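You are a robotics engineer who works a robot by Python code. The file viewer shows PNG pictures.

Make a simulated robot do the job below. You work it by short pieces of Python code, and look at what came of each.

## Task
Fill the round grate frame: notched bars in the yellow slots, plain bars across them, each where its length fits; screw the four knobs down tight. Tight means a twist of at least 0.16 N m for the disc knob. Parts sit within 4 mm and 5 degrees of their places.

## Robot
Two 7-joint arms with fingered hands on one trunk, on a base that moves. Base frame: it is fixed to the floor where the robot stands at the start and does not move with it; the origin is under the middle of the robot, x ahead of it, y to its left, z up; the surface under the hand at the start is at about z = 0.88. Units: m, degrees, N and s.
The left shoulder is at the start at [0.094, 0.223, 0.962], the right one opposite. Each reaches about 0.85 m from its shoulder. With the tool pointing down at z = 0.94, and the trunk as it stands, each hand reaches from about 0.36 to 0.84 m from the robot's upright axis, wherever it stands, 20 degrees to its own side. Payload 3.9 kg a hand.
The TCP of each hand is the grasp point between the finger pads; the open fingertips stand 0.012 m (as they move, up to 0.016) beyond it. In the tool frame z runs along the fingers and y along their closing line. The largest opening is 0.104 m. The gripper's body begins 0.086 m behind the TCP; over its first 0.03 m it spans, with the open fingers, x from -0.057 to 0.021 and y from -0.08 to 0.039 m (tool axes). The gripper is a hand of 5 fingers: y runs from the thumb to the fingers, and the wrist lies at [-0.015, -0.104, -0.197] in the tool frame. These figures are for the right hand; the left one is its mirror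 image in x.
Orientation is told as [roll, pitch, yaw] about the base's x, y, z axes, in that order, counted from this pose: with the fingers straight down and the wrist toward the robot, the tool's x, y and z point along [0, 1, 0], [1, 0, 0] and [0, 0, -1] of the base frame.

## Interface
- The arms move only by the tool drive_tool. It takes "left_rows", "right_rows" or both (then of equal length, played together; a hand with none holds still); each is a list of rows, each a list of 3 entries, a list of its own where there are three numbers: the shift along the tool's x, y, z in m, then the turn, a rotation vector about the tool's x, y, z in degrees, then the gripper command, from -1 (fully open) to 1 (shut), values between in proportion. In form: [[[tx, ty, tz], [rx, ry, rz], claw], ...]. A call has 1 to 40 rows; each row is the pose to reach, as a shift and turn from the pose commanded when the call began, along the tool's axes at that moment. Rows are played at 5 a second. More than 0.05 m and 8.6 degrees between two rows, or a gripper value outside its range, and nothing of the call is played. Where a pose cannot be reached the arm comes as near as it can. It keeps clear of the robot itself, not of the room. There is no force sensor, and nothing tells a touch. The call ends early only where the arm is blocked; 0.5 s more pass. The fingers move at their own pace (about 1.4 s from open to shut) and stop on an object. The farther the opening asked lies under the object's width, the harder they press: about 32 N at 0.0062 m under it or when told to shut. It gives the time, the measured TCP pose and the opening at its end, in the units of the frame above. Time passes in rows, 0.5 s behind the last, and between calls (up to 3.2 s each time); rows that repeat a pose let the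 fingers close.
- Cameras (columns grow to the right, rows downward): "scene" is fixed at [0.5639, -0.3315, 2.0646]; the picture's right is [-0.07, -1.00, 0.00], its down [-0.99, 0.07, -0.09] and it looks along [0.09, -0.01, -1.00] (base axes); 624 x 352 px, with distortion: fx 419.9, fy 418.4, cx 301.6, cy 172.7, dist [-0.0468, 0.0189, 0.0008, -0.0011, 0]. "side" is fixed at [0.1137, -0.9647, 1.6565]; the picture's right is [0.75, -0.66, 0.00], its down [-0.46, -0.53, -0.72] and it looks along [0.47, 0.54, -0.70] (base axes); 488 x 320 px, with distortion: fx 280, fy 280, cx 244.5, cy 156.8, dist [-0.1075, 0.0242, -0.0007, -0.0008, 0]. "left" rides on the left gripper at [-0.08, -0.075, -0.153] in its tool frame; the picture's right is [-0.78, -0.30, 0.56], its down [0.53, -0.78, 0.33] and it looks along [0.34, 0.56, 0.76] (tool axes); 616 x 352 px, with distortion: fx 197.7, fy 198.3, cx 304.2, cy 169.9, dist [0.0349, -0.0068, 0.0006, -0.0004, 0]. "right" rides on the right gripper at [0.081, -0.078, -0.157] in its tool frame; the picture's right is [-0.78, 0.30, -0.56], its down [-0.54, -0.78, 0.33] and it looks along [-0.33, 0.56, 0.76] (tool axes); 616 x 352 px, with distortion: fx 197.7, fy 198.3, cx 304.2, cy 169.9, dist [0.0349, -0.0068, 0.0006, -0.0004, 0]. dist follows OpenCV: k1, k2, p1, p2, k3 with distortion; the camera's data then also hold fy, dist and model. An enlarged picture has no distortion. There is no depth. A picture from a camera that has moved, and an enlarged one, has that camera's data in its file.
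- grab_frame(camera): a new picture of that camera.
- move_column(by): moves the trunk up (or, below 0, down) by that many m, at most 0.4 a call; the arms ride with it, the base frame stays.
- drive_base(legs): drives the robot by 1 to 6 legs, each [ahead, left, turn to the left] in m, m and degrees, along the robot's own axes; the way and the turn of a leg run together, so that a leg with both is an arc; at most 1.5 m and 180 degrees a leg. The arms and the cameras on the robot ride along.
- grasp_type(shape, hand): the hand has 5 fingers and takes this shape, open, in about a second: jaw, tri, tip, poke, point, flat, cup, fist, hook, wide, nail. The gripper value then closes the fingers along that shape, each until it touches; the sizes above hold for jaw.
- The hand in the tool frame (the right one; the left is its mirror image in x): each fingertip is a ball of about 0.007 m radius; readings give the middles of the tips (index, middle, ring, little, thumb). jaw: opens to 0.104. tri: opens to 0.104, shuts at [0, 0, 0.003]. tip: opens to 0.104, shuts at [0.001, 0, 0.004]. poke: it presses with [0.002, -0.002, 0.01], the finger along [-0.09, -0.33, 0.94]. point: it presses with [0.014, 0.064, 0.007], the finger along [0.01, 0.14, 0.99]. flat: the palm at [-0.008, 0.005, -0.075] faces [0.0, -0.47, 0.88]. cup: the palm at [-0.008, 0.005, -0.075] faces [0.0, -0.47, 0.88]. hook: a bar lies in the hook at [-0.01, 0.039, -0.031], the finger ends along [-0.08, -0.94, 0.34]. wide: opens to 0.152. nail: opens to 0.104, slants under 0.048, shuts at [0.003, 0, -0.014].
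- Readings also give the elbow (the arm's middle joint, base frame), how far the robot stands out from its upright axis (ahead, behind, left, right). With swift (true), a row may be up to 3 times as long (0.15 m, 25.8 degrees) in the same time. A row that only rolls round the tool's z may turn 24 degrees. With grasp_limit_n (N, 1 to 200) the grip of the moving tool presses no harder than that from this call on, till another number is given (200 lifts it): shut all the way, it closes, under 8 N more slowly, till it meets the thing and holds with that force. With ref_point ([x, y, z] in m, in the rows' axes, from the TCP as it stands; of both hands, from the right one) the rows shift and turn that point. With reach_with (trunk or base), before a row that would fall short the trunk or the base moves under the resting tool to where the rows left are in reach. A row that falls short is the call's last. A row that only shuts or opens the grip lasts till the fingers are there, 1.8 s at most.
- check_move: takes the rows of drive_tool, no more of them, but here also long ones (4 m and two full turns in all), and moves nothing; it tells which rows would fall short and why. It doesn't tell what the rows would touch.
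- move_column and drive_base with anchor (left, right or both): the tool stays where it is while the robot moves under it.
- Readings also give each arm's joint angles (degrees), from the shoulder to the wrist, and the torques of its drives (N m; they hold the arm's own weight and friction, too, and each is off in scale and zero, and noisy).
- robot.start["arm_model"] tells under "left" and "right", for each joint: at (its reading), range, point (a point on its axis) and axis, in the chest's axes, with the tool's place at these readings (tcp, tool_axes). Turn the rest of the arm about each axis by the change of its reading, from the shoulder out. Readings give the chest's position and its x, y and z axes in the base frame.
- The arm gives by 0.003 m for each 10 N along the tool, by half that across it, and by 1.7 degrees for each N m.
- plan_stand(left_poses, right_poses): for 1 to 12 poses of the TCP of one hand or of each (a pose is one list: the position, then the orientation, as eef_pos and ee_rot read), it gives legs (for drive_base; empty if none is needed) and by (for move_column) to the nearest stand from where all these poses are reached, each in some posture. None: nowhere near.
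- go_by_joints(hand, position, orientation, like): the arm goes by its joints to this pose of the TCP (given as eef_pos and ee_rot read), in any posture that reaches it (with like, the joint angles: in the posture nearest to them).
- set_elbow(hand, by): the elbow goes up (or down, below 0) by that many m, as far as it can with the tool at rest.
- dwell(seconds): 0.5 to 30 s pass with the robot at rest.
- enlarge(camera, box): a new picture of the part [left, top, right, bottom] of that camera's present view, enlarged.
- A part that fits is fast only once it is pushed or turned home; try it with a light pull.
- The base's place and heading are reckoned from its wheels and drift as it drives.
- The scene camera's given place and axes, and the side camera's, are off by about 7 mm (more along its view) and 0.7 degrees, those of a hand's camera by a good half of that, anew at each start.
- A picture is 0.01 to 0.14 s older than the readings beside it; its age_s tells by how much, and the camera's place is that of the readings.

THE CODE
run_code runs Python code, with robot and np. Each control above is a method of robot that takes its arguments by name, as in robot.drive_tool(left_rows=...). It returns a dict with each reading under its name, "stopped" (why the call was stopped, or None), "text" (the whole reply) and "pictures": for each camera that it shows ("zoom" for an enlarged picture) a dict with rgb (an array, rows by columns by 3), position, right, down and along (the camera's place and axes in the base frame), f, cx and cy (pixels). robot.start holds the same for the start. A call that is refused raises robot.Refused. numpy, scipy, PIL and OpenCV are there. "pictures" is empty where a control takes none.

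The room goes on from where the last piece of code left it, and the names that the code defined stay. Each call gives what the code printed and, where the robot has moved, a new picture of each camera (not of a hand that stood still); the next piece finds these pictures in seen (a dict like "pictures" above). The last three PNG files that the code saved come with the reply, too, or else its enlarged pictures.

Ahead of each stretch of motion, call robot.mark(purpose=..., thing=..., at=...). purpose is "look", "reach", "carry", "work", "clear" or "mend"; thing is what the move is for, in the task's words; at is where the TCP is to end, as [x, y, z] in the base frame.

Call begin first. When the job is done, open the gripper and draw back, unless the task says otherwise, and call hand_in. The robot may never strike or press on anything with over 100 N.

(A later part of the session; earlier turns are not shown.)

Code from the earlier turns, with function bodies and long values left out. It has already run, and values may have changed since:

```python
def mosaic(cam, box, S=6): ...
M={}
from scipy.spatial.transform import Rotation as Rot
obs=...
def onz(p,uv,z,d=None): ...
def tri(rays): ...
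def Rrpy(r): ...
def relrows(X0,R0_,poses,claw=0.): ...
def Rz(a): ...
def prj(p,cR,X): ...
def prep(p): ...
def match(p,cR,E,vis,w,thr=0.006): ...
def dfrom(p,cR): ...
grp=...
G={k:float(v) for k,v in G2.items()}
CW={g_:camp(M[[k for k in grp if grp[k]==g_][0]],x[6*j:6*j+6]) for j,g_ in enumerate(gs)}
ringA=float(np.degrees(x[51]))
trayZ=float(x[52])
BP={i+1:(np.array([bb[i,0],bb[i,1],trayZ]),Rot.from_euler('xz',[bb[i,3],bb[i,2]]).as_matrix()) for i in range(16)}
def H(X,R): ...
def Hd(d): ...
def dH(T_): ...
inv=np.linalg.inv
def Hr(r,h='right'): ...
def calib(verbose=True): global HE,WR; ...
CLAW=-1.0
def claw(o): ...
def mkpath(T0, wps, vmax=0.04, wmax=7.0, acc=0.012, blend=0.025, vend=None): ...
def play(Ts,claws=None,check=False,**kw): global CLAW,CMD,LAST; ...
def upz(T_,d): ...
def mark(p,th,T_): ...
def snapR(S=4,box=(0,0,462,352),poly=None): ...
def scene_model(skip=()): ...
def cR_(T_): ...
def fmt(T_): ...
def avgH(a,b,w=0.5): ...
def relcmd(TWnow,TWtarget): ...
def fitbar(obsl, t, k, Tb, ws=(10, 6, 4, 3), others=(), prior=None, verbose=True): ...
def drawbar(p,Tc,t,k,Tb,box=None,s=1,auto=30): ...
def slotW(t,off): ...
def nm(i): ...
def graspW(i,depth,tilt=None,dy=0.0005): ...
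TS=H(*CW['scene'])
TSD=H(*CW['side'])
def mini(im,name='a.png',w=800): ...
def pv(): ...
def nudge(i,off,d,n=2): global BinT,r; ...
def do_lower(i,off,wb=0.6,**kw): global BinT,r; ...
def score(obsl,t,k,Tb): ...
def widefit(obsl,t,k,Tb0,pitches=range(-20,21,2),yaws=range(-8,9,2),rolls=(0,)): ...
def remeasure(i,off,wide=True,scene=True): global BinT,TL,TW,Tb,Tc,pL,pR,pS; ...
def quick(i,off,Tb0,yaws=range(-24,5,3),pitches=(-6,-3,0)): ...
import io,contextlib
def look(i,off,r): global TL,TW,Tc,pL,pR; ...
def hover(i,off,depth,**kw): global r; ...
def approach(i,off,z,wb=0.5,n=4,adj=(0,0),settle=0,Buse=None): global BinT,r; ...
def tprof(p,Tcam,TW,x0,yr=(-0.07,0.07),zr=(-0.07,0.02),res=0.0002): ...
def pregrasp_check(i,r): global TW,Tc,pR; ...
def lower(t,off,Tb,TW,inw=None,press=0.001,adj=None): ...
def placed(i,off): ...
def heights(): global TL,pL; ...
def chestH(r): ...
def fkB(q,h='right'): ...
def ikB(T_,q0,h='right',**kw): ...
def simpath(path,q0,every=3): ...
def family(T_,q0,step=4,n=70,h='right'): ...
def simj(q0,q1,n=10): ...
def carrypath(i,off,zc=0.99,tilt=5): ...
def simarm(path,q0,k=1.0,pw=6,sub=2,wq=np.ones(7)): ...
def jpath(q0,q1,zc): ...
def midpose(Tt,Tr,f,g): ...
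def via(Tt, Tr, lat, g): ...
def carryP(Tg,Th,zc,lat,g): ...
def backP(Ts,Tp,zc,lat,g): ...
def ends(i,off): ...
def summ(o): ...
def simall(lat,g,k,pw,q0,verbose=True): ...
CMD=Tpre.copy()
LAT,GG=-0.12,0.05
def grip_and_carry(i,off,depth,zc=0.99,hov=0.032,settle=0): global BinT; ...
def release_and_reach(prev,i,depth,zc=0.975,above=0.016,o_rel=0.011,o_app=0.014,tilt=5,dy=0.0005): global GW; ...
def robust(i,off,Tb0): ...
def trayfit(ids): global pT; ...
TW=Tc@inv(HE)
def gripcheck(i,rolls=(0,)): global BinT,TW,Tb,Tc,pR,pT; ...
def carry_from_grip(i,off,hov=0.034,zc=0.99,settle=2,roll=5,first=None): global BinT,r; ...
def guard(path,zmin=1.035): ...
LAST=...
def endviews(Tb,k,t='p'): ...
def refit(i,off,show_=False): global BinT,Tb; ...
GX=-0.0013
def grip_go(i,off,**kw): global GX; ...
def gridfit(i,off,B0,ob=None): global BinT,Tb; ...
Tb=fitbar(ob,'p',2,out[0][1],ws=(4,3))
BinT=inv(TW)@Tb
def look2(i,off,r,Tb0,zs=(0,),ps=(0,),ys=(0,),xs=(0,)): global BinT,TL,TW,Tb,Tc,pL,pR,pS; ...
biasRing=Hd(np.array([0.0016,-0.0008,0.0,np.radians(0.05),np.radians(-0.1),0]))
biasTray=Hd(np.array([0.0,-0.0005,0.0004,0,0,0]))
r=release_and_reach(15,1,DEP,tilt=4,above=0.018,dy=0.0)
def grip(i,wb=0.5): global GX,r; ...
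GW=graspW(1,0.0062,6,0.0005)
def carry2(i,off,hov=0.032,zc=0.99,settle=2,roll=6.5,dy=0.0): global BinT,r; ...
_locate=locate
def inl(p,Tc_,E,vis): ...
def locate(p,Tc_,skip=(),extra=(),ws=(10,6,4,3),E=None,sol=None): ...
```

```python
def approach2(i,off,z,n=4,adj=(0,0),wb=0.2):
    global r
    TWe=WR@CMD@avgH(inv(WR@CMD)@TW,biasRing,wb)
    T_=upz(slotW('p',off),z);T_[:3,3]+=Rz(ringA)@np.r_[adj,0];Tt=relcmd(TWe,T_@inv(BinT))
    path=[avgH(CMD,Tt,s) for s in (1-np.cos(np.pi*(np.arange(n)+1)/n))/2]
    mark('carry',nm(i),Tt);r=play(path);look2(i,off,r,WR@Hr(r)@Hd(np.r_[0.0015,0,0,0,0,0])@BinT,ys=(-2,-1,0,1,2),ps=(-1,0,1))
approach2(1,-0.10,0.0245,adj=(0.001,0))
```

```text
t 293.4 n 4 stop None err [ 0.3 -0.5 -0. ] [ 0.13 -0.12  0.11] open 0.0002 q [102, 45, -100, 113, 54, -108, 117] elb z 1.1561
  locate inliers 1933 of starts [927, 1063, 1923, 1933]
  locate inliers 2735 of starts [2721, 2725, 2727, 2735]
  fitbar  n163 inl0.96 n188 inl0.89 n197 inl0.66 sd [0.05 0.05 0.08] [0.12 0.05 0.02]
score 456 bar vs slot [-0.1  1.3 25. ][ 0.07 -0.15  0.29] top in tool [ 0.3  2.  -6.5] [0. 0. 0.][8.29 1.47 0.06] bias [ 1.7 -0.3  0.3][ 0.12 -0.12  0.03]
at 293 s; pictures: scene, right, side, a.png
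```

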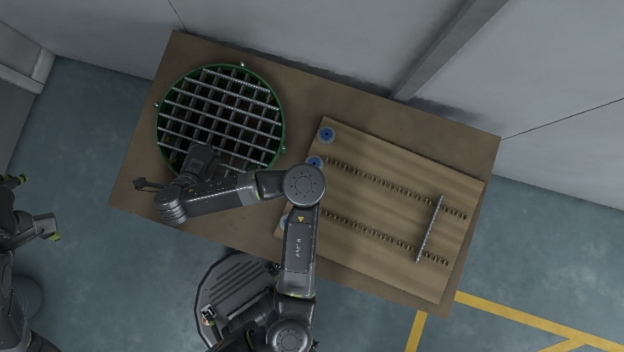

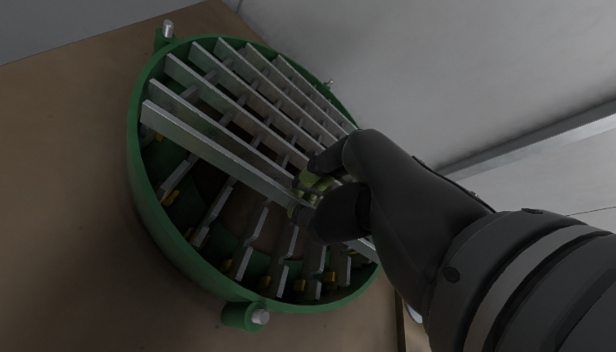

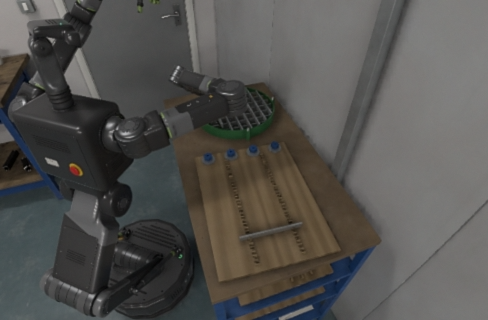

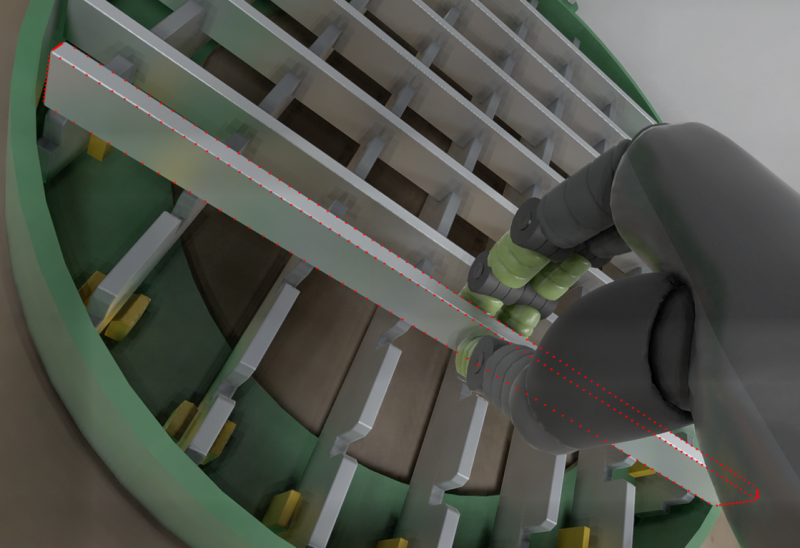

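```python
def do_lower2(i,off,wb=0.1,**kw):
    global r
    TWe=WR@CMD@avgH(inv(WR@CMD)@TW,biasRing,wb)
    path=lower('p',off,TWe@BinT,TWe,**kw);mark('carry',nm(i),path[-1]);r=play(path)
    look2(i,off,r,WR@Hr(r)@Hd(np.r_[0.0015,0,0,0,0,0])@BinT,ys=(-1,0,1),ps=(-1,0,1),zs=(0,0.004))
do_lower2(1,-0.10,adj=[0.0001,0.0],press=0.0005)
```

```text
t 295.0 n 7 stop None err [-1.2  1.6  0.4] [ 0.05 -0.13 -0.2 ] open 0.0003 q [99, 44, -102, 113, 52, -106, 119] elb z 1.1485
  locate inliers 1765 of starts [521, 614, 1069, 1765]
  locate inliers 2831 of starts [2811, 2820, 2825, 2831]
  fitbar  n151 inl0.90 n189 inl0.88 n185 inl0.66 sd [0.05 0.05 0.07] [0.13 0.05 0.02]
score 447 bar vs slot [ 0.2  0.9 -0.1][0.05 0.03 0.07] top in tool [-0.1  1.9 -6.9] [0. 0. 0.][8.32 1.6  0.27] bias [1.8 0.6 0.5][ 0.02 -0.2  -0.25]
at 295 s; pictures: scene, right, side, a.png
```

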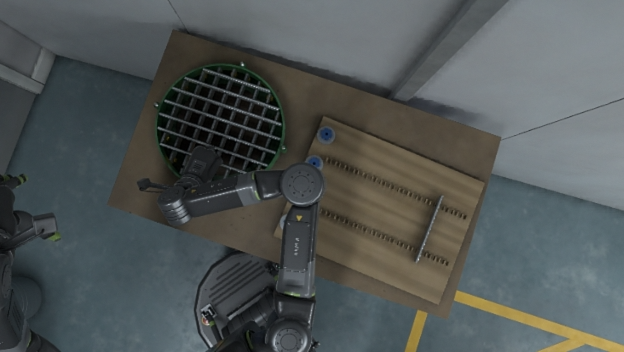

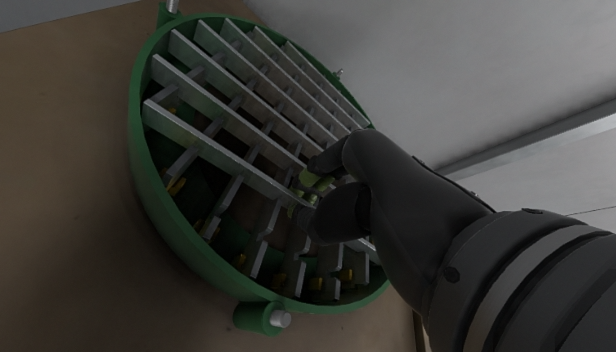

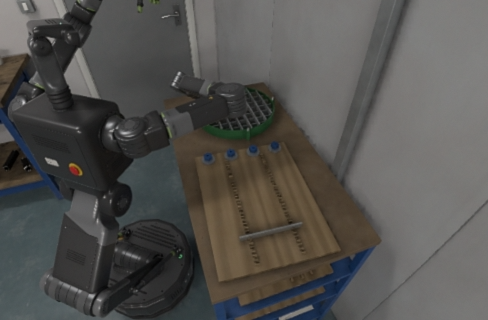

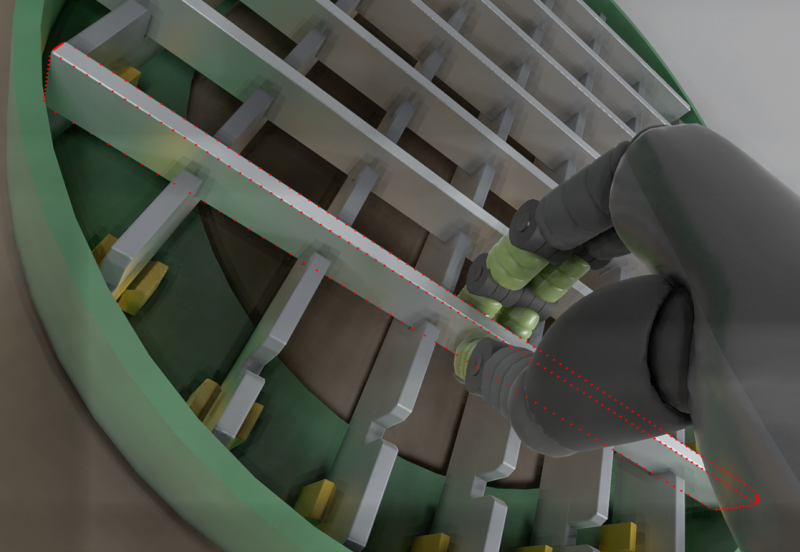

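```python
placed(1,-0.10)
biasTray=Hd(np.array([0.0003,0.0003,0.0002,0,0,0]))
r=release_and_reach(1,13,0.006,tilt=6,above=0.018,dy=0.0005)
pregrasp_check(13,r)
```

```text
sim n27 minelb 1.056 err 0.0000 marg 7 j6 55 [113, 138, -86, 70, 115, -107, -92]
  sim n27 minelb 1.060 err 0.0000 marg 7 j6 55 [110, 138, -87, 70, 118, -104, -93]
t 296.3 n 1 stop None err [-1.3  1.8  0.9] [ 0.14 -0.11 -0.3 ] open 0.0115 q [99, 44, -102, 113, 52, -106, 118] elb z 1.1485
t 302.9 n 27 stop None err [ 1.1  1.9 -0.1] [-0.18 -0.08  0.25] open 0.0128 q [107, 139, -88, 72, 121, -102, -93] elb z 1.0845
  locate inliers 1863 of starts [1603, 1778, 1788, 1863]
tool vs target [  0.3   0.4 -18.3][-6.12 -0.12  0.16] tips [[0.0095, 0.0137, 0.0032], [-0.0093, 0.0136, 0.004], [0.0007, -0.015, 0.0025]]
bias [ 0.6  0.7 -0.1][-0.12 -0.13  0.15]
  fitbar  n177 inl0.97 sd [0.06 0.19 0.39] [0.23 0.28 0.15]
bar moved [-0.   0.   0.4][0.88 0.13 0.02]
at 303 s; pictures: scene, right, side, a.png
```

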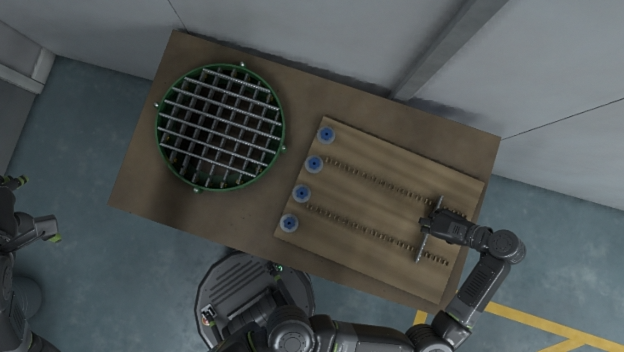

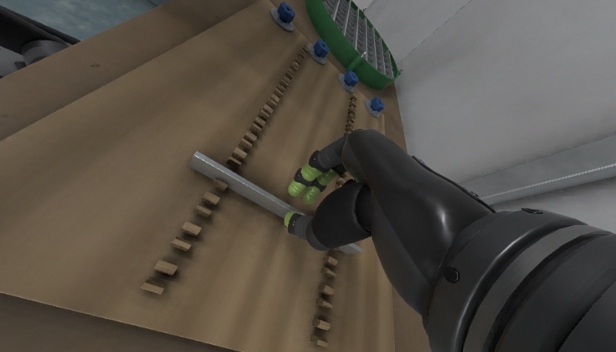

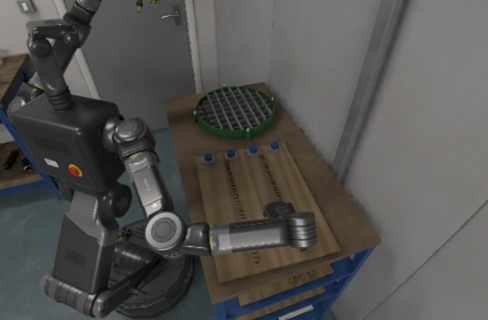

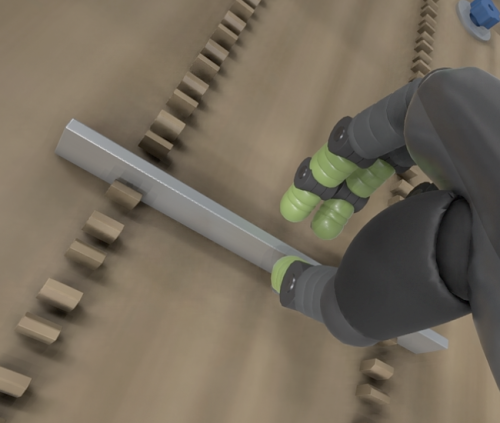

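```python
grip(13);top=(BinT@[0,0,0.022,1])[:3]
if top[2]<-0.004 and abs(top[0])<0.003 and abs(top[1]-0.001)<0.002: carry2(13,-0.14,hov=0.030,roll=7.5,settle=0)
else: print('GRIP NOT OK')
```

```text
t 305.2 n 5 stop None err [ 0.1 -1.8 -0.1] [-0.24  0.06  0.32] open 0.0001 q [108, 139, -90, 70, 120, -101, -95] elb z 1.0728
[[0.0085, 0.0048, 0.0056], [-0.0092, 0.0069, 0.0024], [-0.0002, -0.0074, 0.0024]]
  locate inliers 1549 of starts [1098, 1523, 1540, 1549]
tool vs target [ 1.6 -0.5 -1. ][-0.01 -0.14  0.53]
  fitbar  n127 inl0.88 n269 inl0.81 sd [0.07 0.05 0.05] [0.14 0.04 0.02]
bar in tool [-1.9722 -1.2428 14.1693] [0. 0. 0.][ 5.52  0.4  -0.38] top centre in tool [-2.1  0.9 -7.7]
bar moved [0.4 0.2 2.1][ 0.74  0.3  -0.14] bias [ 2.1  0.  -0.9][-0.07 -0.2   0.61]
  sim n34 minelb 1.072 err 0.0152 marg 0 j6 55 [97, 41, -93, 115, 55, -115, 122]
  sim n34 minelb 1.073 err 0.0120 marg 0 j6 54 [99, 41, -96, 115, 56, -114, 123]
t 313.1 n 34 stop None err [ 0.6  0.7 -0.1] [ 0.1  -0.06 -0.07] open 0.0001 q [105, 40, -103, 116, 60, -110, 126] elb z 1.18
[[0.01, 0.0023, 0.004], [-0.0091, 0.0015, 0.0009], [0.0016, 0.0018, 0.0015]]
  locate inliers 1857 of starts [882, 1060, 1854, 1857]
  locate inliers 2907 of starts [2897, 2901, 2903, 2907]
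  fitbar  n84 inl0.68 n128 inl0.67 n117 inl0.50 sd [0.06 0.08 0.12] [0.22 0.1  0.04]
score 200 bar vs slot [-1.4  1.6 28.6][ 0.58 -0.81 -0.2 ] top in tool [-1.5  1.4 -6.1] [0. 0. 0.][ 6.93 -0.31 -1.66] bias [ 2.7  0.2 -0.1][ 0.02 -0.13 -0.08]
at 313 s; pictures: scene, right, side, a.png
```

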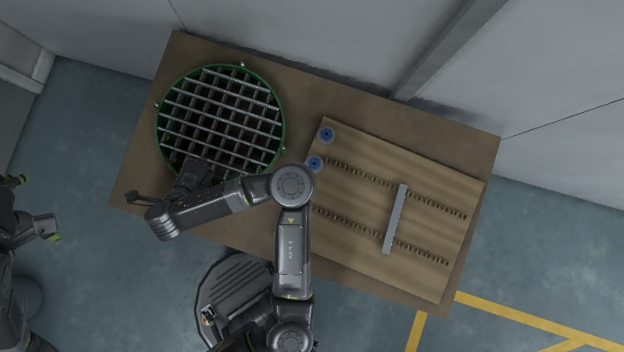

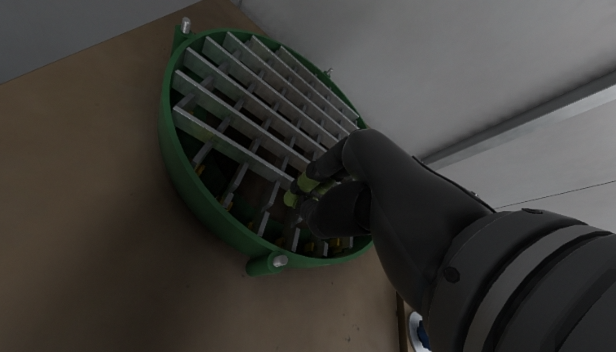

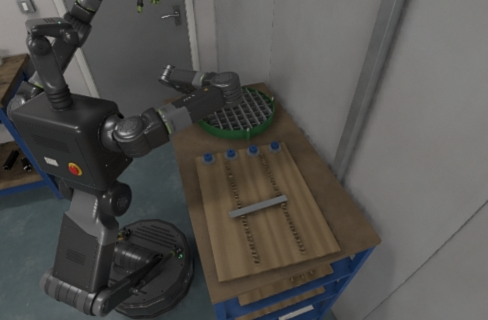

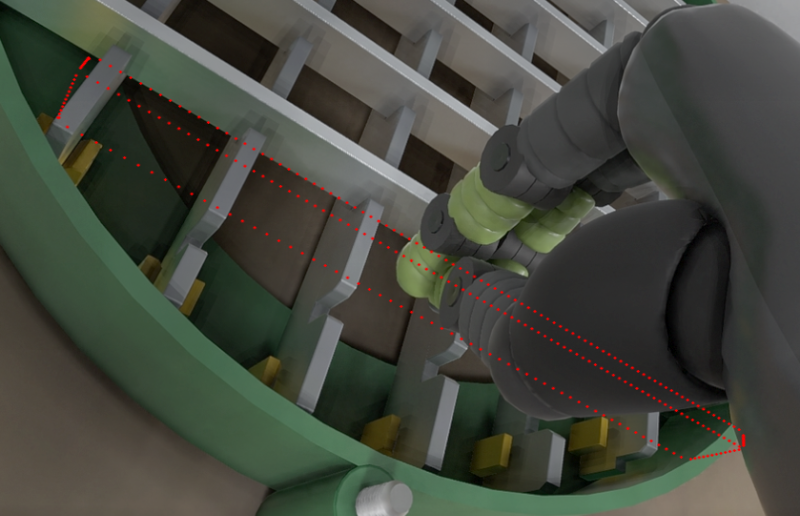

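```python
pT=mosaic('scene',[350,165,454,270],6);prep(pT);pD=mosaic('side',[215,180,305,235],6);prep(pD)
dS=dfrom(pT,cR_(TS))
a_=onz(pT,((385.5-350)*6,(253.5-165)*6),0.9,dS);b_=onz(pT,((404.5-350)*6,(184.5-165)*6),0.9,dS);c_=(a_+b_)/2;an=np.degrees(np.arctan2(*(b_-a_)[1::-1]));print(c_,an,np.linalg.norm(a_-b_))
ob=[(pT,TS,1),(pD,TSD,1)];out=[]
for ro in(75,90,105):
  for dz in(0.896,0.899):
    for dy in (-0.003,0,0.003):
      for dx in (-0.003,0,0.003):
        R_=Rz(an)@Rot.from_euler('x',ro,degrees=True).as_matrix();T_=H(np.r_[c_[:2],dz]+Rz(an)@[dx,dy,0]-R_@[0,0,0.011],R_)
        T_=fitbar(ob,'p',4,T_,ws=(12,6,3),prior=[0.002]*3+[0.05,0.02,0.02],verbose=False);out.append((score(ob,'p',4,T_),T_))
out.sort(key=lambda z:-z[0])
for s_,T_ in out[:3]: print(s_,(T_@[0,0,0.0107,1])[:3],Rot.from_matrix(T_[:3,:3]).as_euler('xyz',degrees=True))
TF=out[0][1];mini(drawbar(pT,TS,'p',4,TF,auto=60),'a.png',600);mini(drawbar(pD,TSD,'p',4,TF,auto=40,s=1.6),'b.png',800)
def tri2(*a):
    rays=[]
    for k,uv in a:
        c,R_=CW[grp[k]];p=M[k];v=R_@np.array([(uv[0]-p['cx'])/p['f'],(uv[1]-p['cy'])/p['f'],1.]);rays.append((c,v/np.linalg.norm(v)))
    return tri(rays)
KP={n:tri2(*[(k,o[n]) for k,o in obs.items() if n in o]) for n in('K1','K2','K3','K4','Sf','Sl','Sn','Sr')};print(KP,trayZ)
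```

```text
[ 0.5149 -0.5915  0.9   ] -21.171862477281387 0.1984263830173962
502 [ 0.5148 -0.5907  0.9005] [ 95.8035   0.0107 -21.1576]
502 [ 0.5148 -0.5907  0.9005] [ 96.3862  -0.014  -21.1523]
501 [ 0.5148 -0.5907  0.9005] [ 96.5195  -0.004  -21.155 ]
{'K1': array([ 0.5267, -0.2979,  0.91  ]), 'K2': array([ 0.6064, -0.3392,  0.9103]), 'K3': array([ 0.6862, -0.3806,  0.9103]), 'K4': array([ 0.7662, -0.422 ,  0.9104]), 'Sf': array([ 0.979 , -0.2026,  0.9328]), 'Sl': array([0.884 , 0.0434, 0.9326]), 'Sn': array([ 0.6381, -0.0529,  0.9339]), 'Sr': array([ 0.7343, -0.2985,  0.9337])} 0.8866878537781465
at 313 s; pictures: a.png, b.png
```

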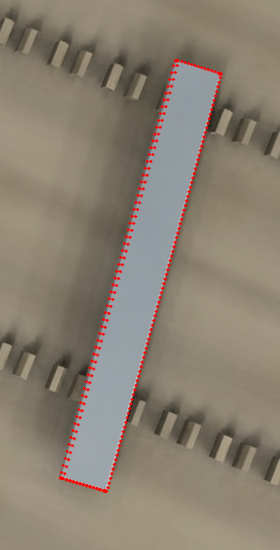

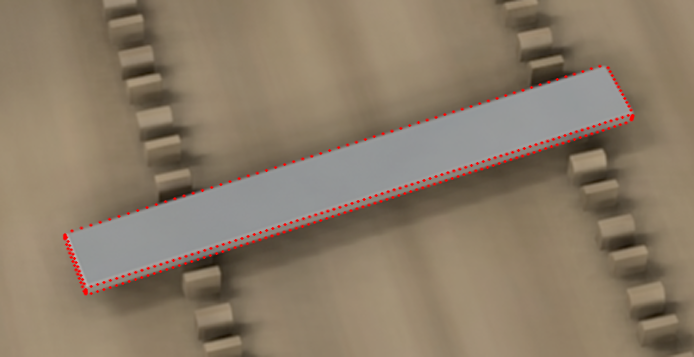

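```python
CH=chestH(LAST)
def toolAt(X,a,tilt): return H(np.array(X,float),Rz(a)@Rot.from_euler('x',tilt,degrees=True).as_matrix()@Rz(-a)@Rrpy([0,0,a+90]))
aB=-21.16;aK=float(np.degrees(np.arctan2(*(KP['K2']-KP['K1'])[1::-1])));vK=Rz(aK)@[0,1,0];mK=(KP['K1']+KP['K2'])/2;print(aK,mK)
zB=0.9000
G1=toolAt([0.5148,-0.5907,zB-0.0005+0.0033],aB,2)
G2=toolAt(np.r_[(mK+0.005*vK)[:2],0.9102+0.0025-0.0005+0.0033],aK,2)
TS_=-52;R_s=toolAt([0,0,0],aK,TS_)[:3,:3]
G3=H(np.r_[(mK+0.0024*vK)[:2],0.9129]-R_s@[0,0,0.003],R_s)
G3p=G3.copy();G3p[:3,3]+=0.024*vK
W_=lambda T_:inv(WR)@T_
Tpre=W_(upz(G1,0.02))
p1=mkpath(CMD,[upz(CMD,0.025),via(upz(W_(G1),0.07),upz(CMD,0.025),LAT,GG),upz(W_(G1),0.07),Tpre],blend=[(0.02,0.06),(0.16,0.09),(0.07,0.03)],vmax=0.044,acc=0.011,wmax=8.0)
p2=mkpath(W_(G1),[W_(upz(G1,0.05)),W_(upz(G2,0.04)),W_(G2)],blend=[(0.025,0.04),(0.04,0.025)],vmax=0.03,acc=0.007)
p3=mkpath(W_(G2),[W_(upz(G2,0.035)),W_(upz(G3p,0.04)),W_(G3p)],blend=[(0.02,0.05),(0.06,0.02)],vmax=0.035,acc=0.009,wmax=7.5)
Bi=H([0,-0.0012,0.0152],Rot.from_euler('x',6,degrees=True).as_matrix()@np.diag([-1,1,-1]))
Th=W_(upz(slotW('p',-0.14),0.03)@inv(Bi))
p4=mkpath(W_(G3),[W_(upz(G3,0.06)),W_(toolAt(np.r_[(mK+0.13*vK)[:2],0.99],aK,0)),upz(Th,0.035),Th],blend=[(0.03,0.08),(0.12,0.16),(0.06,0.025)],vmax=0.036,acc=0.008,wmax=6.8)
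for k,pw in((0,1),(3,6)):
    q=LAST['right_joint angles']
    for nm_,p in(('p1',p1+[W_(G1)]),('p2',p2),('p3',p3+[W_(G3)]),('p4',p4)):
        o=simarm(p,q,k,pw);q=o[-1][0];print(nm_,summ(o),np.round(o[-1][2],3))
seq=[p1[len(p1)//2],Tpre,W_(G1),W_(upz(G2,0.04)),W_(G2),W_(upz(G3p,0.04)),W_(G3p),W_(G3),p4[8],p4[16],Th]
print(robot.check_move(right_rows=relrows(CMD[:3,3],CMD[:3,:3],[(T_[:3,3],T_[:3,:3]) for T_ in seq]))['text'])
```

```text
-27.33486527837913 [ 0.5665 -0.3185  0.9101]
p1 n26 minelb 1.031 err 0.0000 marg 5 j6 58 [120, 140, -92, 93, 110, -100, -79] [ 0.208 -0.588  1.031]
p2 n16 minelb 1.032 err 0.0000 marg 7 j6 65 [118, 125, -108, 135, 97, -65, -23] [ 0.285 -0.604  1.059]
p3 n14 minelb 1.060 err 0.0000 marg 9 j6 65 [105, 81, -104, 123, 92, -101, 10] [ 0.504 -0.525  1.143]
p4 n26 minelb 1.139 err 0.0000 marg 6 j6 69 [103, 42, -101, 116, 59, -108, 124] [ 0.603 -0.334  1.171]
p1 n26 minelb 1.052 err 0.0000 marg 6 j6 58 [114, 140, -93, 93, 114, -96, -81] [ 0.202 -0.593  1.052]
p2 n16 minelb 1.056 err 0.0000 marg 7 j6 56 [104, 124, -100, 135, 100, -56, -25] [ 0.285 -0.612  1.104]
p3 n14 minelb 1.104 err 0.0000 marg 9 j6 57 [91, 81, -89, 123, 91, -103, 10] [ 0.504 -0.526  1.131]
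p4 n26 minelb 1.132 err 0.0000 marg 1 j6 69 [98, 43, -95, 116, 56, -112, 121] [ 0.605 -0.336  1.149]
every row is in reach
right fingertips at the last pose, as now bent (base frame): [[0.678, -0.067, 0.944], [0.67, -0.083, 0.947], [0.651, -0.092, 1.013], [0.645, -0.103, 1.018], [0.674, -0.074, 0.948]]
at 313 s; pictures: scene, side
```

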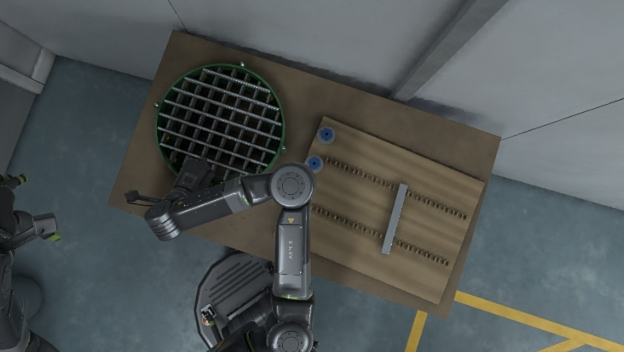

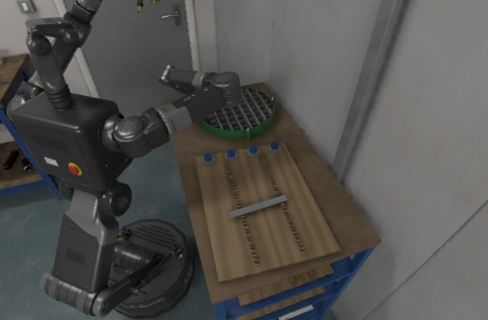

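```python
BP[13]=(TF[:3,3].copy(),TF[:3,:3].copy())
guard(p1,1.02);mark('mend','plain bar, 200 mm',Tpre);r=play(p1,claw(0.034))
pR=snapR(4);Tc,E,vis=locate(pR,WR@Hr(r)@HE);TW=Tc@inv(HE)
print('tool vs target',fmt(inv(G1)@TW),'bias',fmt(inv(WR@CMD)@TW),np.array(r['right_fingertips'])[[0,1,4]].tolist())
G['hp_']=G['hp']
TF2=fitbar([(pT,TS,1),(pR,Tc,1),(pD,TSD,1)],'p',4,TF,ws=(8,5,3),prior=[0.002]*3+[0.05,0.02,0.02]);print((TF2@[0,0,0.0107,1])[:3],Rot.from_matrix(TF2[:3,:3]).as_euler('xyz',degrees=True))
mini(drawbar(pR,Tc,'p',4,TF2,auto=90))
```

```text
sim n25 minelb 1.038 err 0.0000 marg 5 j6 58 [118, 139, -89, 93, 112, -102, -78]
  sim n25 minelb 1.057 err 0.0000 marg 6 j6 58 [113, 139, -90, 93, 115, -98, -79]
t 319.3 n 25 stop None err [-1.3 -0.5  0.5] [-0.18 -0.04 -0.11] open 0.0334 q [113, 139, -90, 94, 116, -98, -79] elb z 1.0566
  locate inliers 2357 of starts [1166, 2320, 2339, 2357]
tool vs target [ -2.    0.2 -20. ][-0.13 -0.08 -0.08] bias [-2.  -0.5  0. ][-0.13 -0.08 -0.08] [[0.0081, 0.0243, 0.0041], [-0.0085, 0.0241, 0.0043], [-0.0006, -0.0245, 0.0031]]
  fitbar  n250 inl0.71 n173 inl0.96 n300 inl0.96 sd [0.04 0.09 0.03] [0.29 0.02 0.06]
[ 0.5148 -0.5906  0.9001] [ 93.3157   0.0492 -21.1866]
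at 319 s; pictures: scene, right, side, a.png
```

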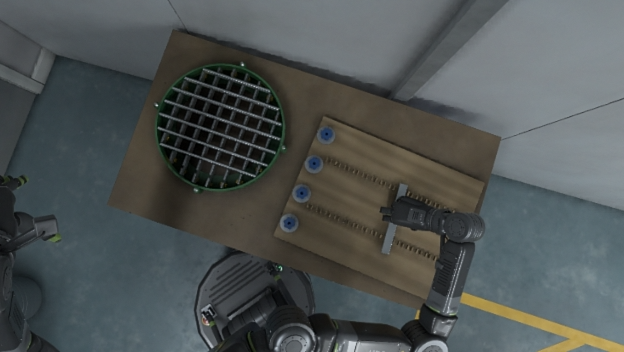

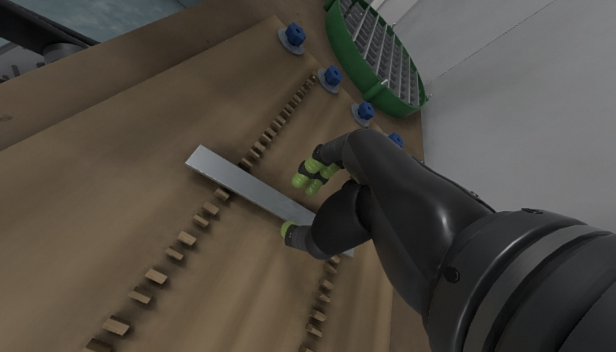

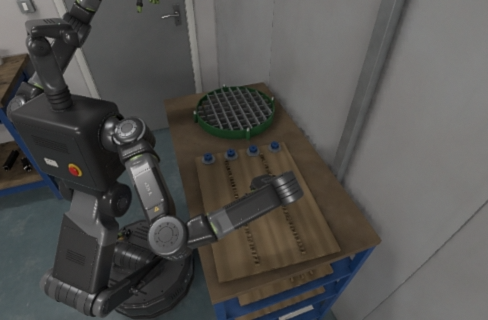

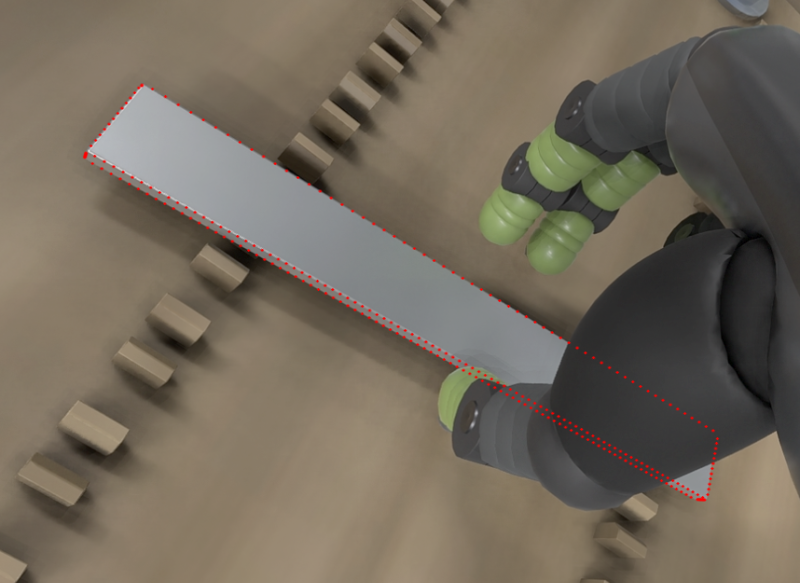

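```python
TWe=WR@CMD@avgH(inv(WR@CMD)@TW,Hd(np.array([0,-0.0007,0.0002,0,0,0])),0.4)
Tg=relcmd(TWe,G1);dn=[avgH(CMD,Tg,s) for s in(0.25,0.6,0.88,1)]
mark('mend','plain bar, 200 mm',Tg);r=play(dn+[Tg],[CLAW]*4+[1.0],grasp_limit_n=10);print(np.array(r['right_fingertips'])[[0,1,4]].tolist())
pR=snapR(4);Tc,E,vis=locate(pR,WR@Hr(r)@HE,skip=[13]);TW=Tc@inv(HE)
print('tool vs target',fmt(inv(G1)@TW),'bias',fmt(inv(WR@CMD)@TW))
Tb=fitbar([(pR,Tc,1)],'p',4,TF2,ws=(10,6,3),prior=[0.001]*3+[0.05,0.01,0.01]);print('bar moved',fmt(inv(TF2)@Tb));BinT=inv(TW)@Tb;print('centre in tool',(BinT@[0,0,0.0107,1])[:3]*1e3)
mini(drawbar(pR,Tc,'p',4,Tb,auto=90))
```

```text
t 321.8 n 5 stop None err [-1.2 -0.3  0.3] [-0.26 -0.09 -0.16] open 0.017 q [114, 140, -93, 94, 114, -96, -80] elb z 1.0515
[[0.0092, 0.0133, 0.0032], [-0.0089, 0.0152, 0.0043], [-0.0002, -0.0177, 0.003]]
  locate inliers 1974 of starts [1755, 1955, 1964, 1974]
tool vs target [0.7 0.2 0.3][-0.1  -0.06  0.02] bias [-0.5 -0.4  0.4][-0.17 -0.11 -0.02]
  fitbar  n175 inl0.95 sd [0.08 0.24 0.13] [0.42 0.09 0.22]
bar moved [-1.2 -0.4 -0.2][ 0.3  -0.1   0.54]
centre in tool [ 0.5387 -0.0858  2.8048]
at 322 s; pictures: scene, right, side, a.png
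```

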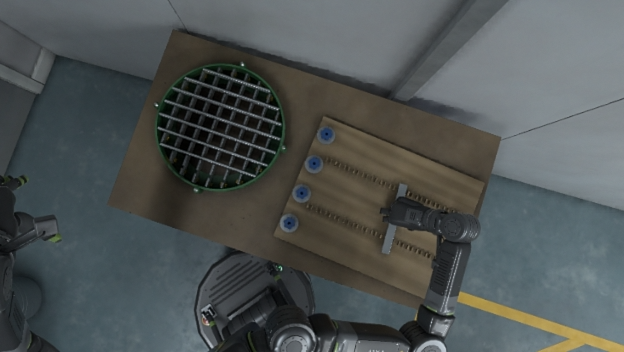

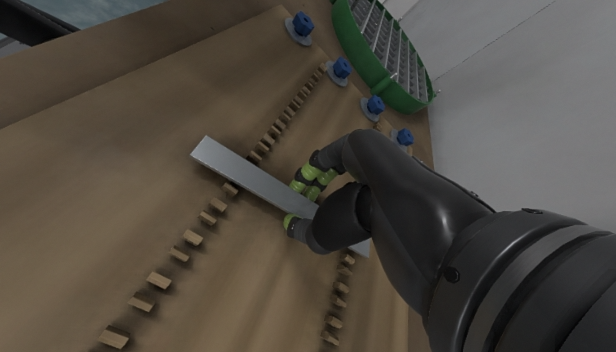

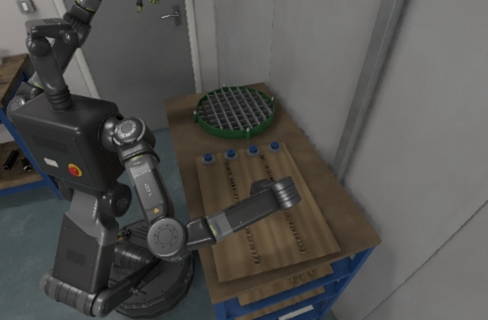

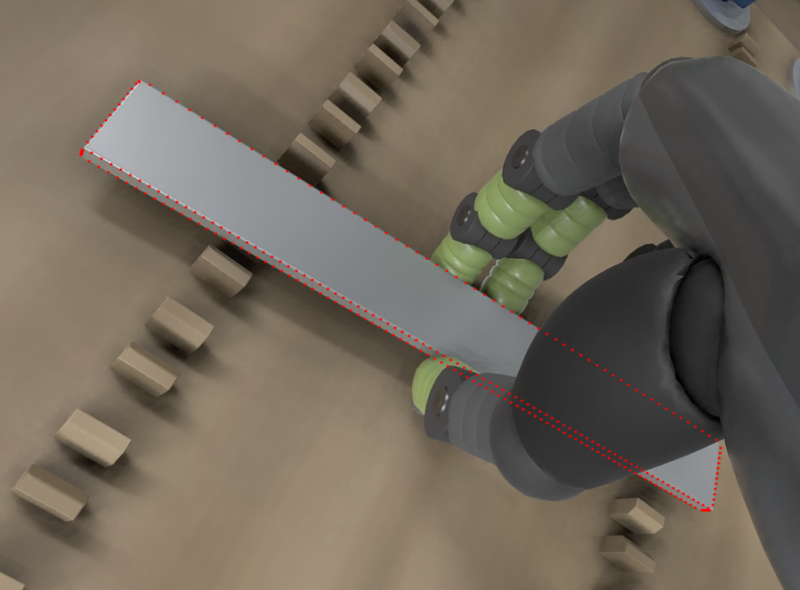

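```python
cT=(BinT@[0,0,0.0107,1])[:3]
G2=toolAt([0,0,0],aK,2);G2[:3,3]=np.r_[(mK+0.005*vK)[:2],0.9102+0.0025]-G2[:3,:3]@cT
bT=Hd(np.array([-0.0005,-0.0003,0.0004,0,0,0]))
Tt=W_(upz(G2,0.007))@inv(bT)
p2=mkpath(CMD,[upz(CMD,0.04),upz(Tt,0.025),Tt],blend=[(0.025,0.04),(0.04,0.02)],vmax=0.03,acc=0.006)
guard(p2,1.02);mark('mend','plain bar, 200 mm',Tt);r=play(p2);print(np.array(r['right_fingertips'])[[0,1,4]].tolist())
pR=snapR(4);Tc,E,vis=locate(pR,WR@Hr(r)@HE,skip=[13]);TW=Tc@inv(HE)
print('tool vs target',fmt(inv(G2)@TW),'bias',fmt(inv(WR@CMD)@TW))
pT=mosaic('scene',[262,160,340,250],6);prep(pT);pD=mosaic('side',[185,135,266,188],6);prep(pD)
ob=[(pR,Tc,1),(pT,TS,1)];out=[]
for ya in(-4,-2,0,2,4):
    for ro in(-8,0,8):
        pv_=H([0,0,0.0107],np.eye(3));T_=fitbar(ob,'p',4,TW@BinT@pv_@Hd(np.r_[0,0,0,np.radians([ro,ya,0])])@inv(pv_),ws=(10,6,3),prior=[0.001]*3+[0.05,0.01,0.01],verbose=False);out.append((score(ob,'p',4,T_),T_))
s_,Tb=max(out,key=lambda z:z[0]);c_=(Tb@[0,0,0.0107,1])[:3];print(s_,Rz(aK).T@(c_-mK)*1e3,Rot.from_matrix(Tb[:3,:3]).as_euler('xyz',degrees=True))
mini(drawbar(pR,Tc,'p',4,Tb,auto=90))
```

```text
sim n16 minelb 1.052 err 0.0000 marg 7 j6 61 [111, 123, -102, 135, 99, -61, -23]
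  sim n16 minelb 1.054 err 0.0000 marg 7 j6 58 [105, 123, -99, 135, 100, -58, -24]
t 326.0 n 16 stop None err [ 0.5  0.9 -0.3] [ 0.02  0.25 -0.09] open 0.017 q [109, 124, -100, 136, 100, -61, -22] elb z 1.0876
[[0.0092, 0.0133, 0.0032], [-0.0089, 0.0152, 0.0043], [-0.0002, -0.0177, 0.003]]
  locate inliers 1524 of starts [867, 1515, 1519, 1524]
tool vs target [ 0.1  0.5 -7.7][-0.    0.11 -0.06] bias [-0.4 -0.1 -0.3][-0.    0.11 -0.06]
317 [0.1959 5.2816 9.6158] [ 92.5177  -0.6949 -26.6892]
at 326 s; pictures: scene, right, side, a.png
```

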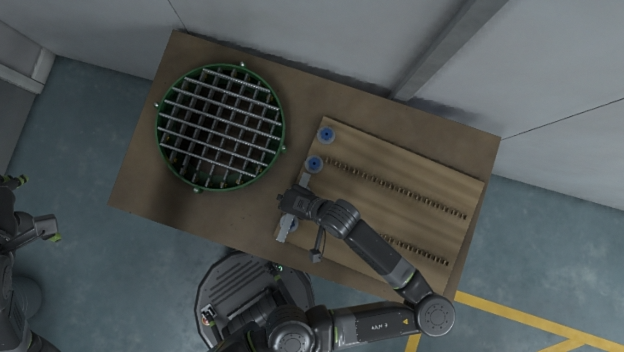

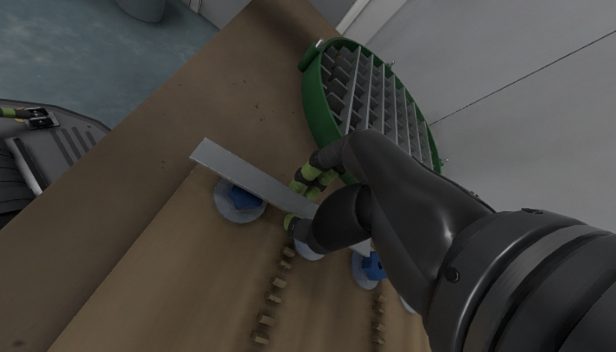

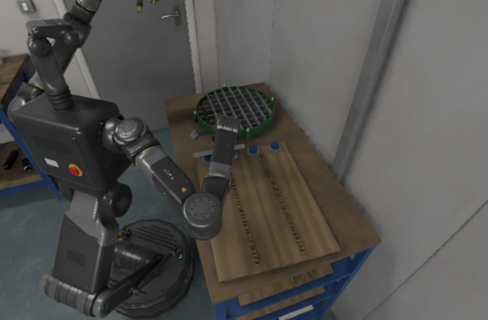

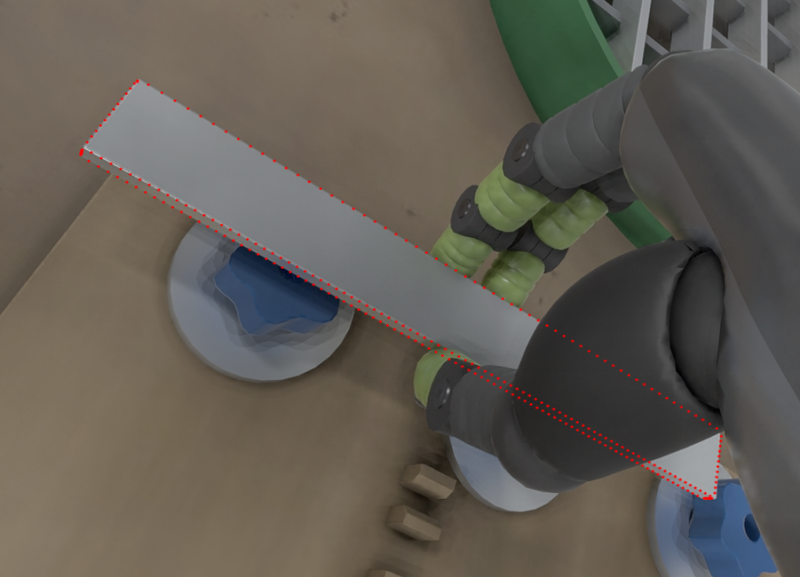

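```python
print(LAST['text'])
print(fmt(CMD), fmt(TW), fmt(G2), fmt(G3), fmt(G3p))
print(mK,vK,aK, CLAW)
```

```text
clock: 326.0
left_eef_pos: [0.5901, 0.1176, 1.3562]
left_ee_rot: [0.1, 0.1, 30.4]
left_opening: 0.1038
left_shape: jaw
left_fingertips: [[-0.0063, 0.0581, 0.0027], [0.0111, 0.0579, 0.004], [0.0278, 0.0606, 0.0004], [0.0435, 0.057, -0.0195], [-0.0007, -0.0594, 0.0014]]
left_joint angles: [129.0, -9.9, -45.0, 39.4, 50.8, -114.9, 39.5]
left_joint torques: [15.9, 3.87, 2.21, 0.44, -0.45, 0.67, -0.04]
left_elbow: [0.3087, 0.1702, 1.325]
right_eef_pos: [0.56, -0.3162, 0.9275]
right_ee_rot: [0.2, -2.0, 62.8]
right_opening: 0.017
right_shape: tri
right_fingertips: [[0.0092, 0.0133, 0.0032], [-0.0089, 0.0152, 0.0043], [-0.0247, -0.0045, -0.0668], [-0.0367, -0.0059, -0.0705], [-0.0002, -0.0177, 0.003]]
right_joint angles: [109.3, 123.6, -100.2, 135.7, 100.0, -61.1, -22.5]
right_joint torques: [-2.33, -2.65, 5.73, 1.92, 0.5, 0.94, 0.1]
right_elbow: [0.2882, -0.6081, 1.0876]
right joints allow a turn about the tool's z of: [20.0, -190.0]
trunk travel left (down, up): [-0.25, 0.141]
robot x, y, heading: [0.1385, -0.1083, 30.4]
stands out: [0.577, 0.395, 0.284, 0.574]
chest position: [0.1353, -0.1153, 1.1329]
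chest axes: [[0.8601, 0.5046, -0.0744], [-0.5059, 0.8626, 0.0025], [0.0655, 0.0355, 0.9972]]
[ 560.  -317.2  927.2][ 42.33 174.38   3.06] [ 569.3 -314.1  923.2][ 42.35 174.54   3.09] [ 569.3 -314.4  915.5][ 42.41 174.42   3.04] [ 568.7 -314.3  914.7][ -35.89 -147.61   71.99] [ 579.7 -293.   914.7][ -35.89 -147.61   71.99]
[ 0.5665 -0.3185  0.9101] [0.4592 0.8883 0.    ] -27.33486527837913 1.0
at 326 s; pictures: none, as the robot has not moved
```

```python
print(fmt(inv(WR@CMD)@TW)); print('BinT',BinT.round(4)); print(len(p3),len(p4))
```

```text
[-0.4 -0.1 -0.3][-0.    0.11 -0.06]
BinT [[-1.      0.0075  0.0019  0.0005]
 [-0.0021 -0.0265 -0.9996  0.0106]
 [-0.0074 -0.9996  0.0265  0.0025]
 [ 0.      0.      0.      1.    ]]
13 26
at 326 s; pictures: none, as the robot has not moved
```

```python
a=robot.grab_frame(camera='scene')['pictures']['scene']['rgb'];b=robot.grab_frame(camera='right')['pictures']['right']['rgb'];c=robot.grab_frame(camera='side')['pictures']['side']['rgb']
mini(a,'a.png');mini(b,'b.png')
p=mosaic('side',[215,95,335,185],6);mini(p['rgb'],'c.png')
```

```text
at 326 s; pictures: a.png, b.png, c.png
```

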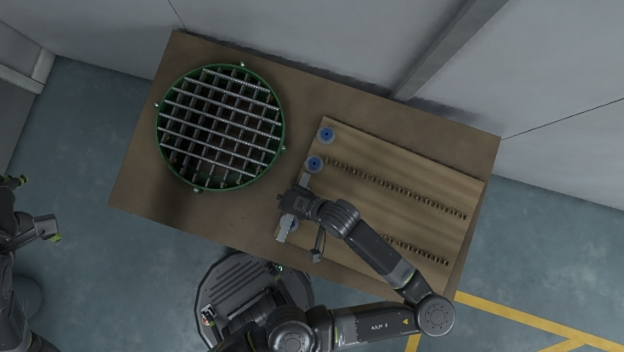

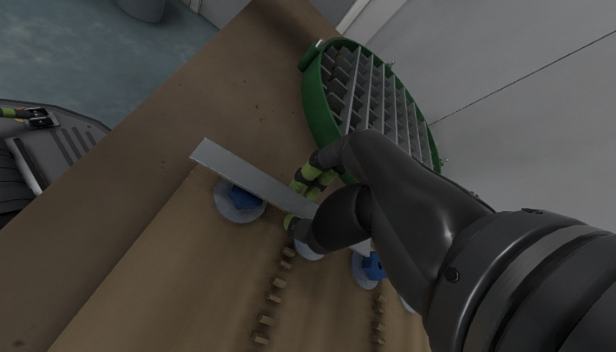

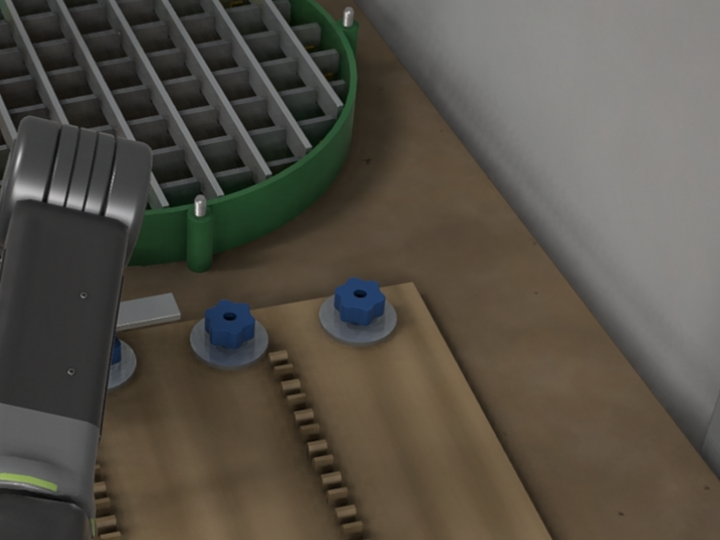

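```python
T1=upz(CMD,-0.0073)
path=[upz(CMD,-0.003),upz(CMD,-0.006),T1,T1,T1,T1]
mark('mend','plain bar 200 mm',T1)
r=play(path,[1,1,1,1,claw(0.034),claw(0.034)])
print(r['right_fingertips'])
pR=snapR();Tc,_,_=locate(pR,WR@Hr(r)@HE,skip=[13],ws=(10,6,4,3));TW=Tc@inv(HE)
pT=mosaic('scene',[250,130,360,266],6);prep(pT);ob=[(pR,Tc,1),(pT,TS,0.7)]
Tb=fitbar(ob,'p',4,upz(Tb,-0.007),ws=(10,6,4,3))
c_=(Tb@[0,0,0.011,1])[:3]-mK;print('centre rel',np.round(Rz(aK).T@c_*1e3,1),'axes',Tb[:3,:3].round(3),'bias',fmt(inv(WR@CMD)@TW))
mini(drawbar(pR,Tc,'p',4,Tb,auto=60));mini(pT['rgb'],'b.png')
```

```text
t 328.5 n 6 stop None err [ 1.2 -0.1 -1. ] [ 0.02  0.25 -0.09] open 0.0332 q [109, 124, -102, 136, 99, -60, -23] elb z 1.085
[[0.009, 0.0237, 0.0038], [-0.0094, 0.0234, 0.0044], [-0.0246, -0.0067, -0.0563], [-0.038, -0.008, -0.0628], [-0.0017, -0.0252, 0.0027]]
  locate inliers 1620 of starts [971, 1599, 1610, 1620]
  fitbar  n166 inl0.91 n155 inl0.80 sd [0.04 0.11 0.04] [0.32 0.03 0.07]
centre rel [0.1 4.6 1.6] axes [[ 0.9   -0.034 -0.435]
 [-0.437 -0.059 -0.898]
 [ 0.004  0.998 -0.068]] bias [-0.3  0.1  0.1][ 0.02  0.1  -0.09]
at 328 s; pictures: scene, right, side, a.png, b.png
```

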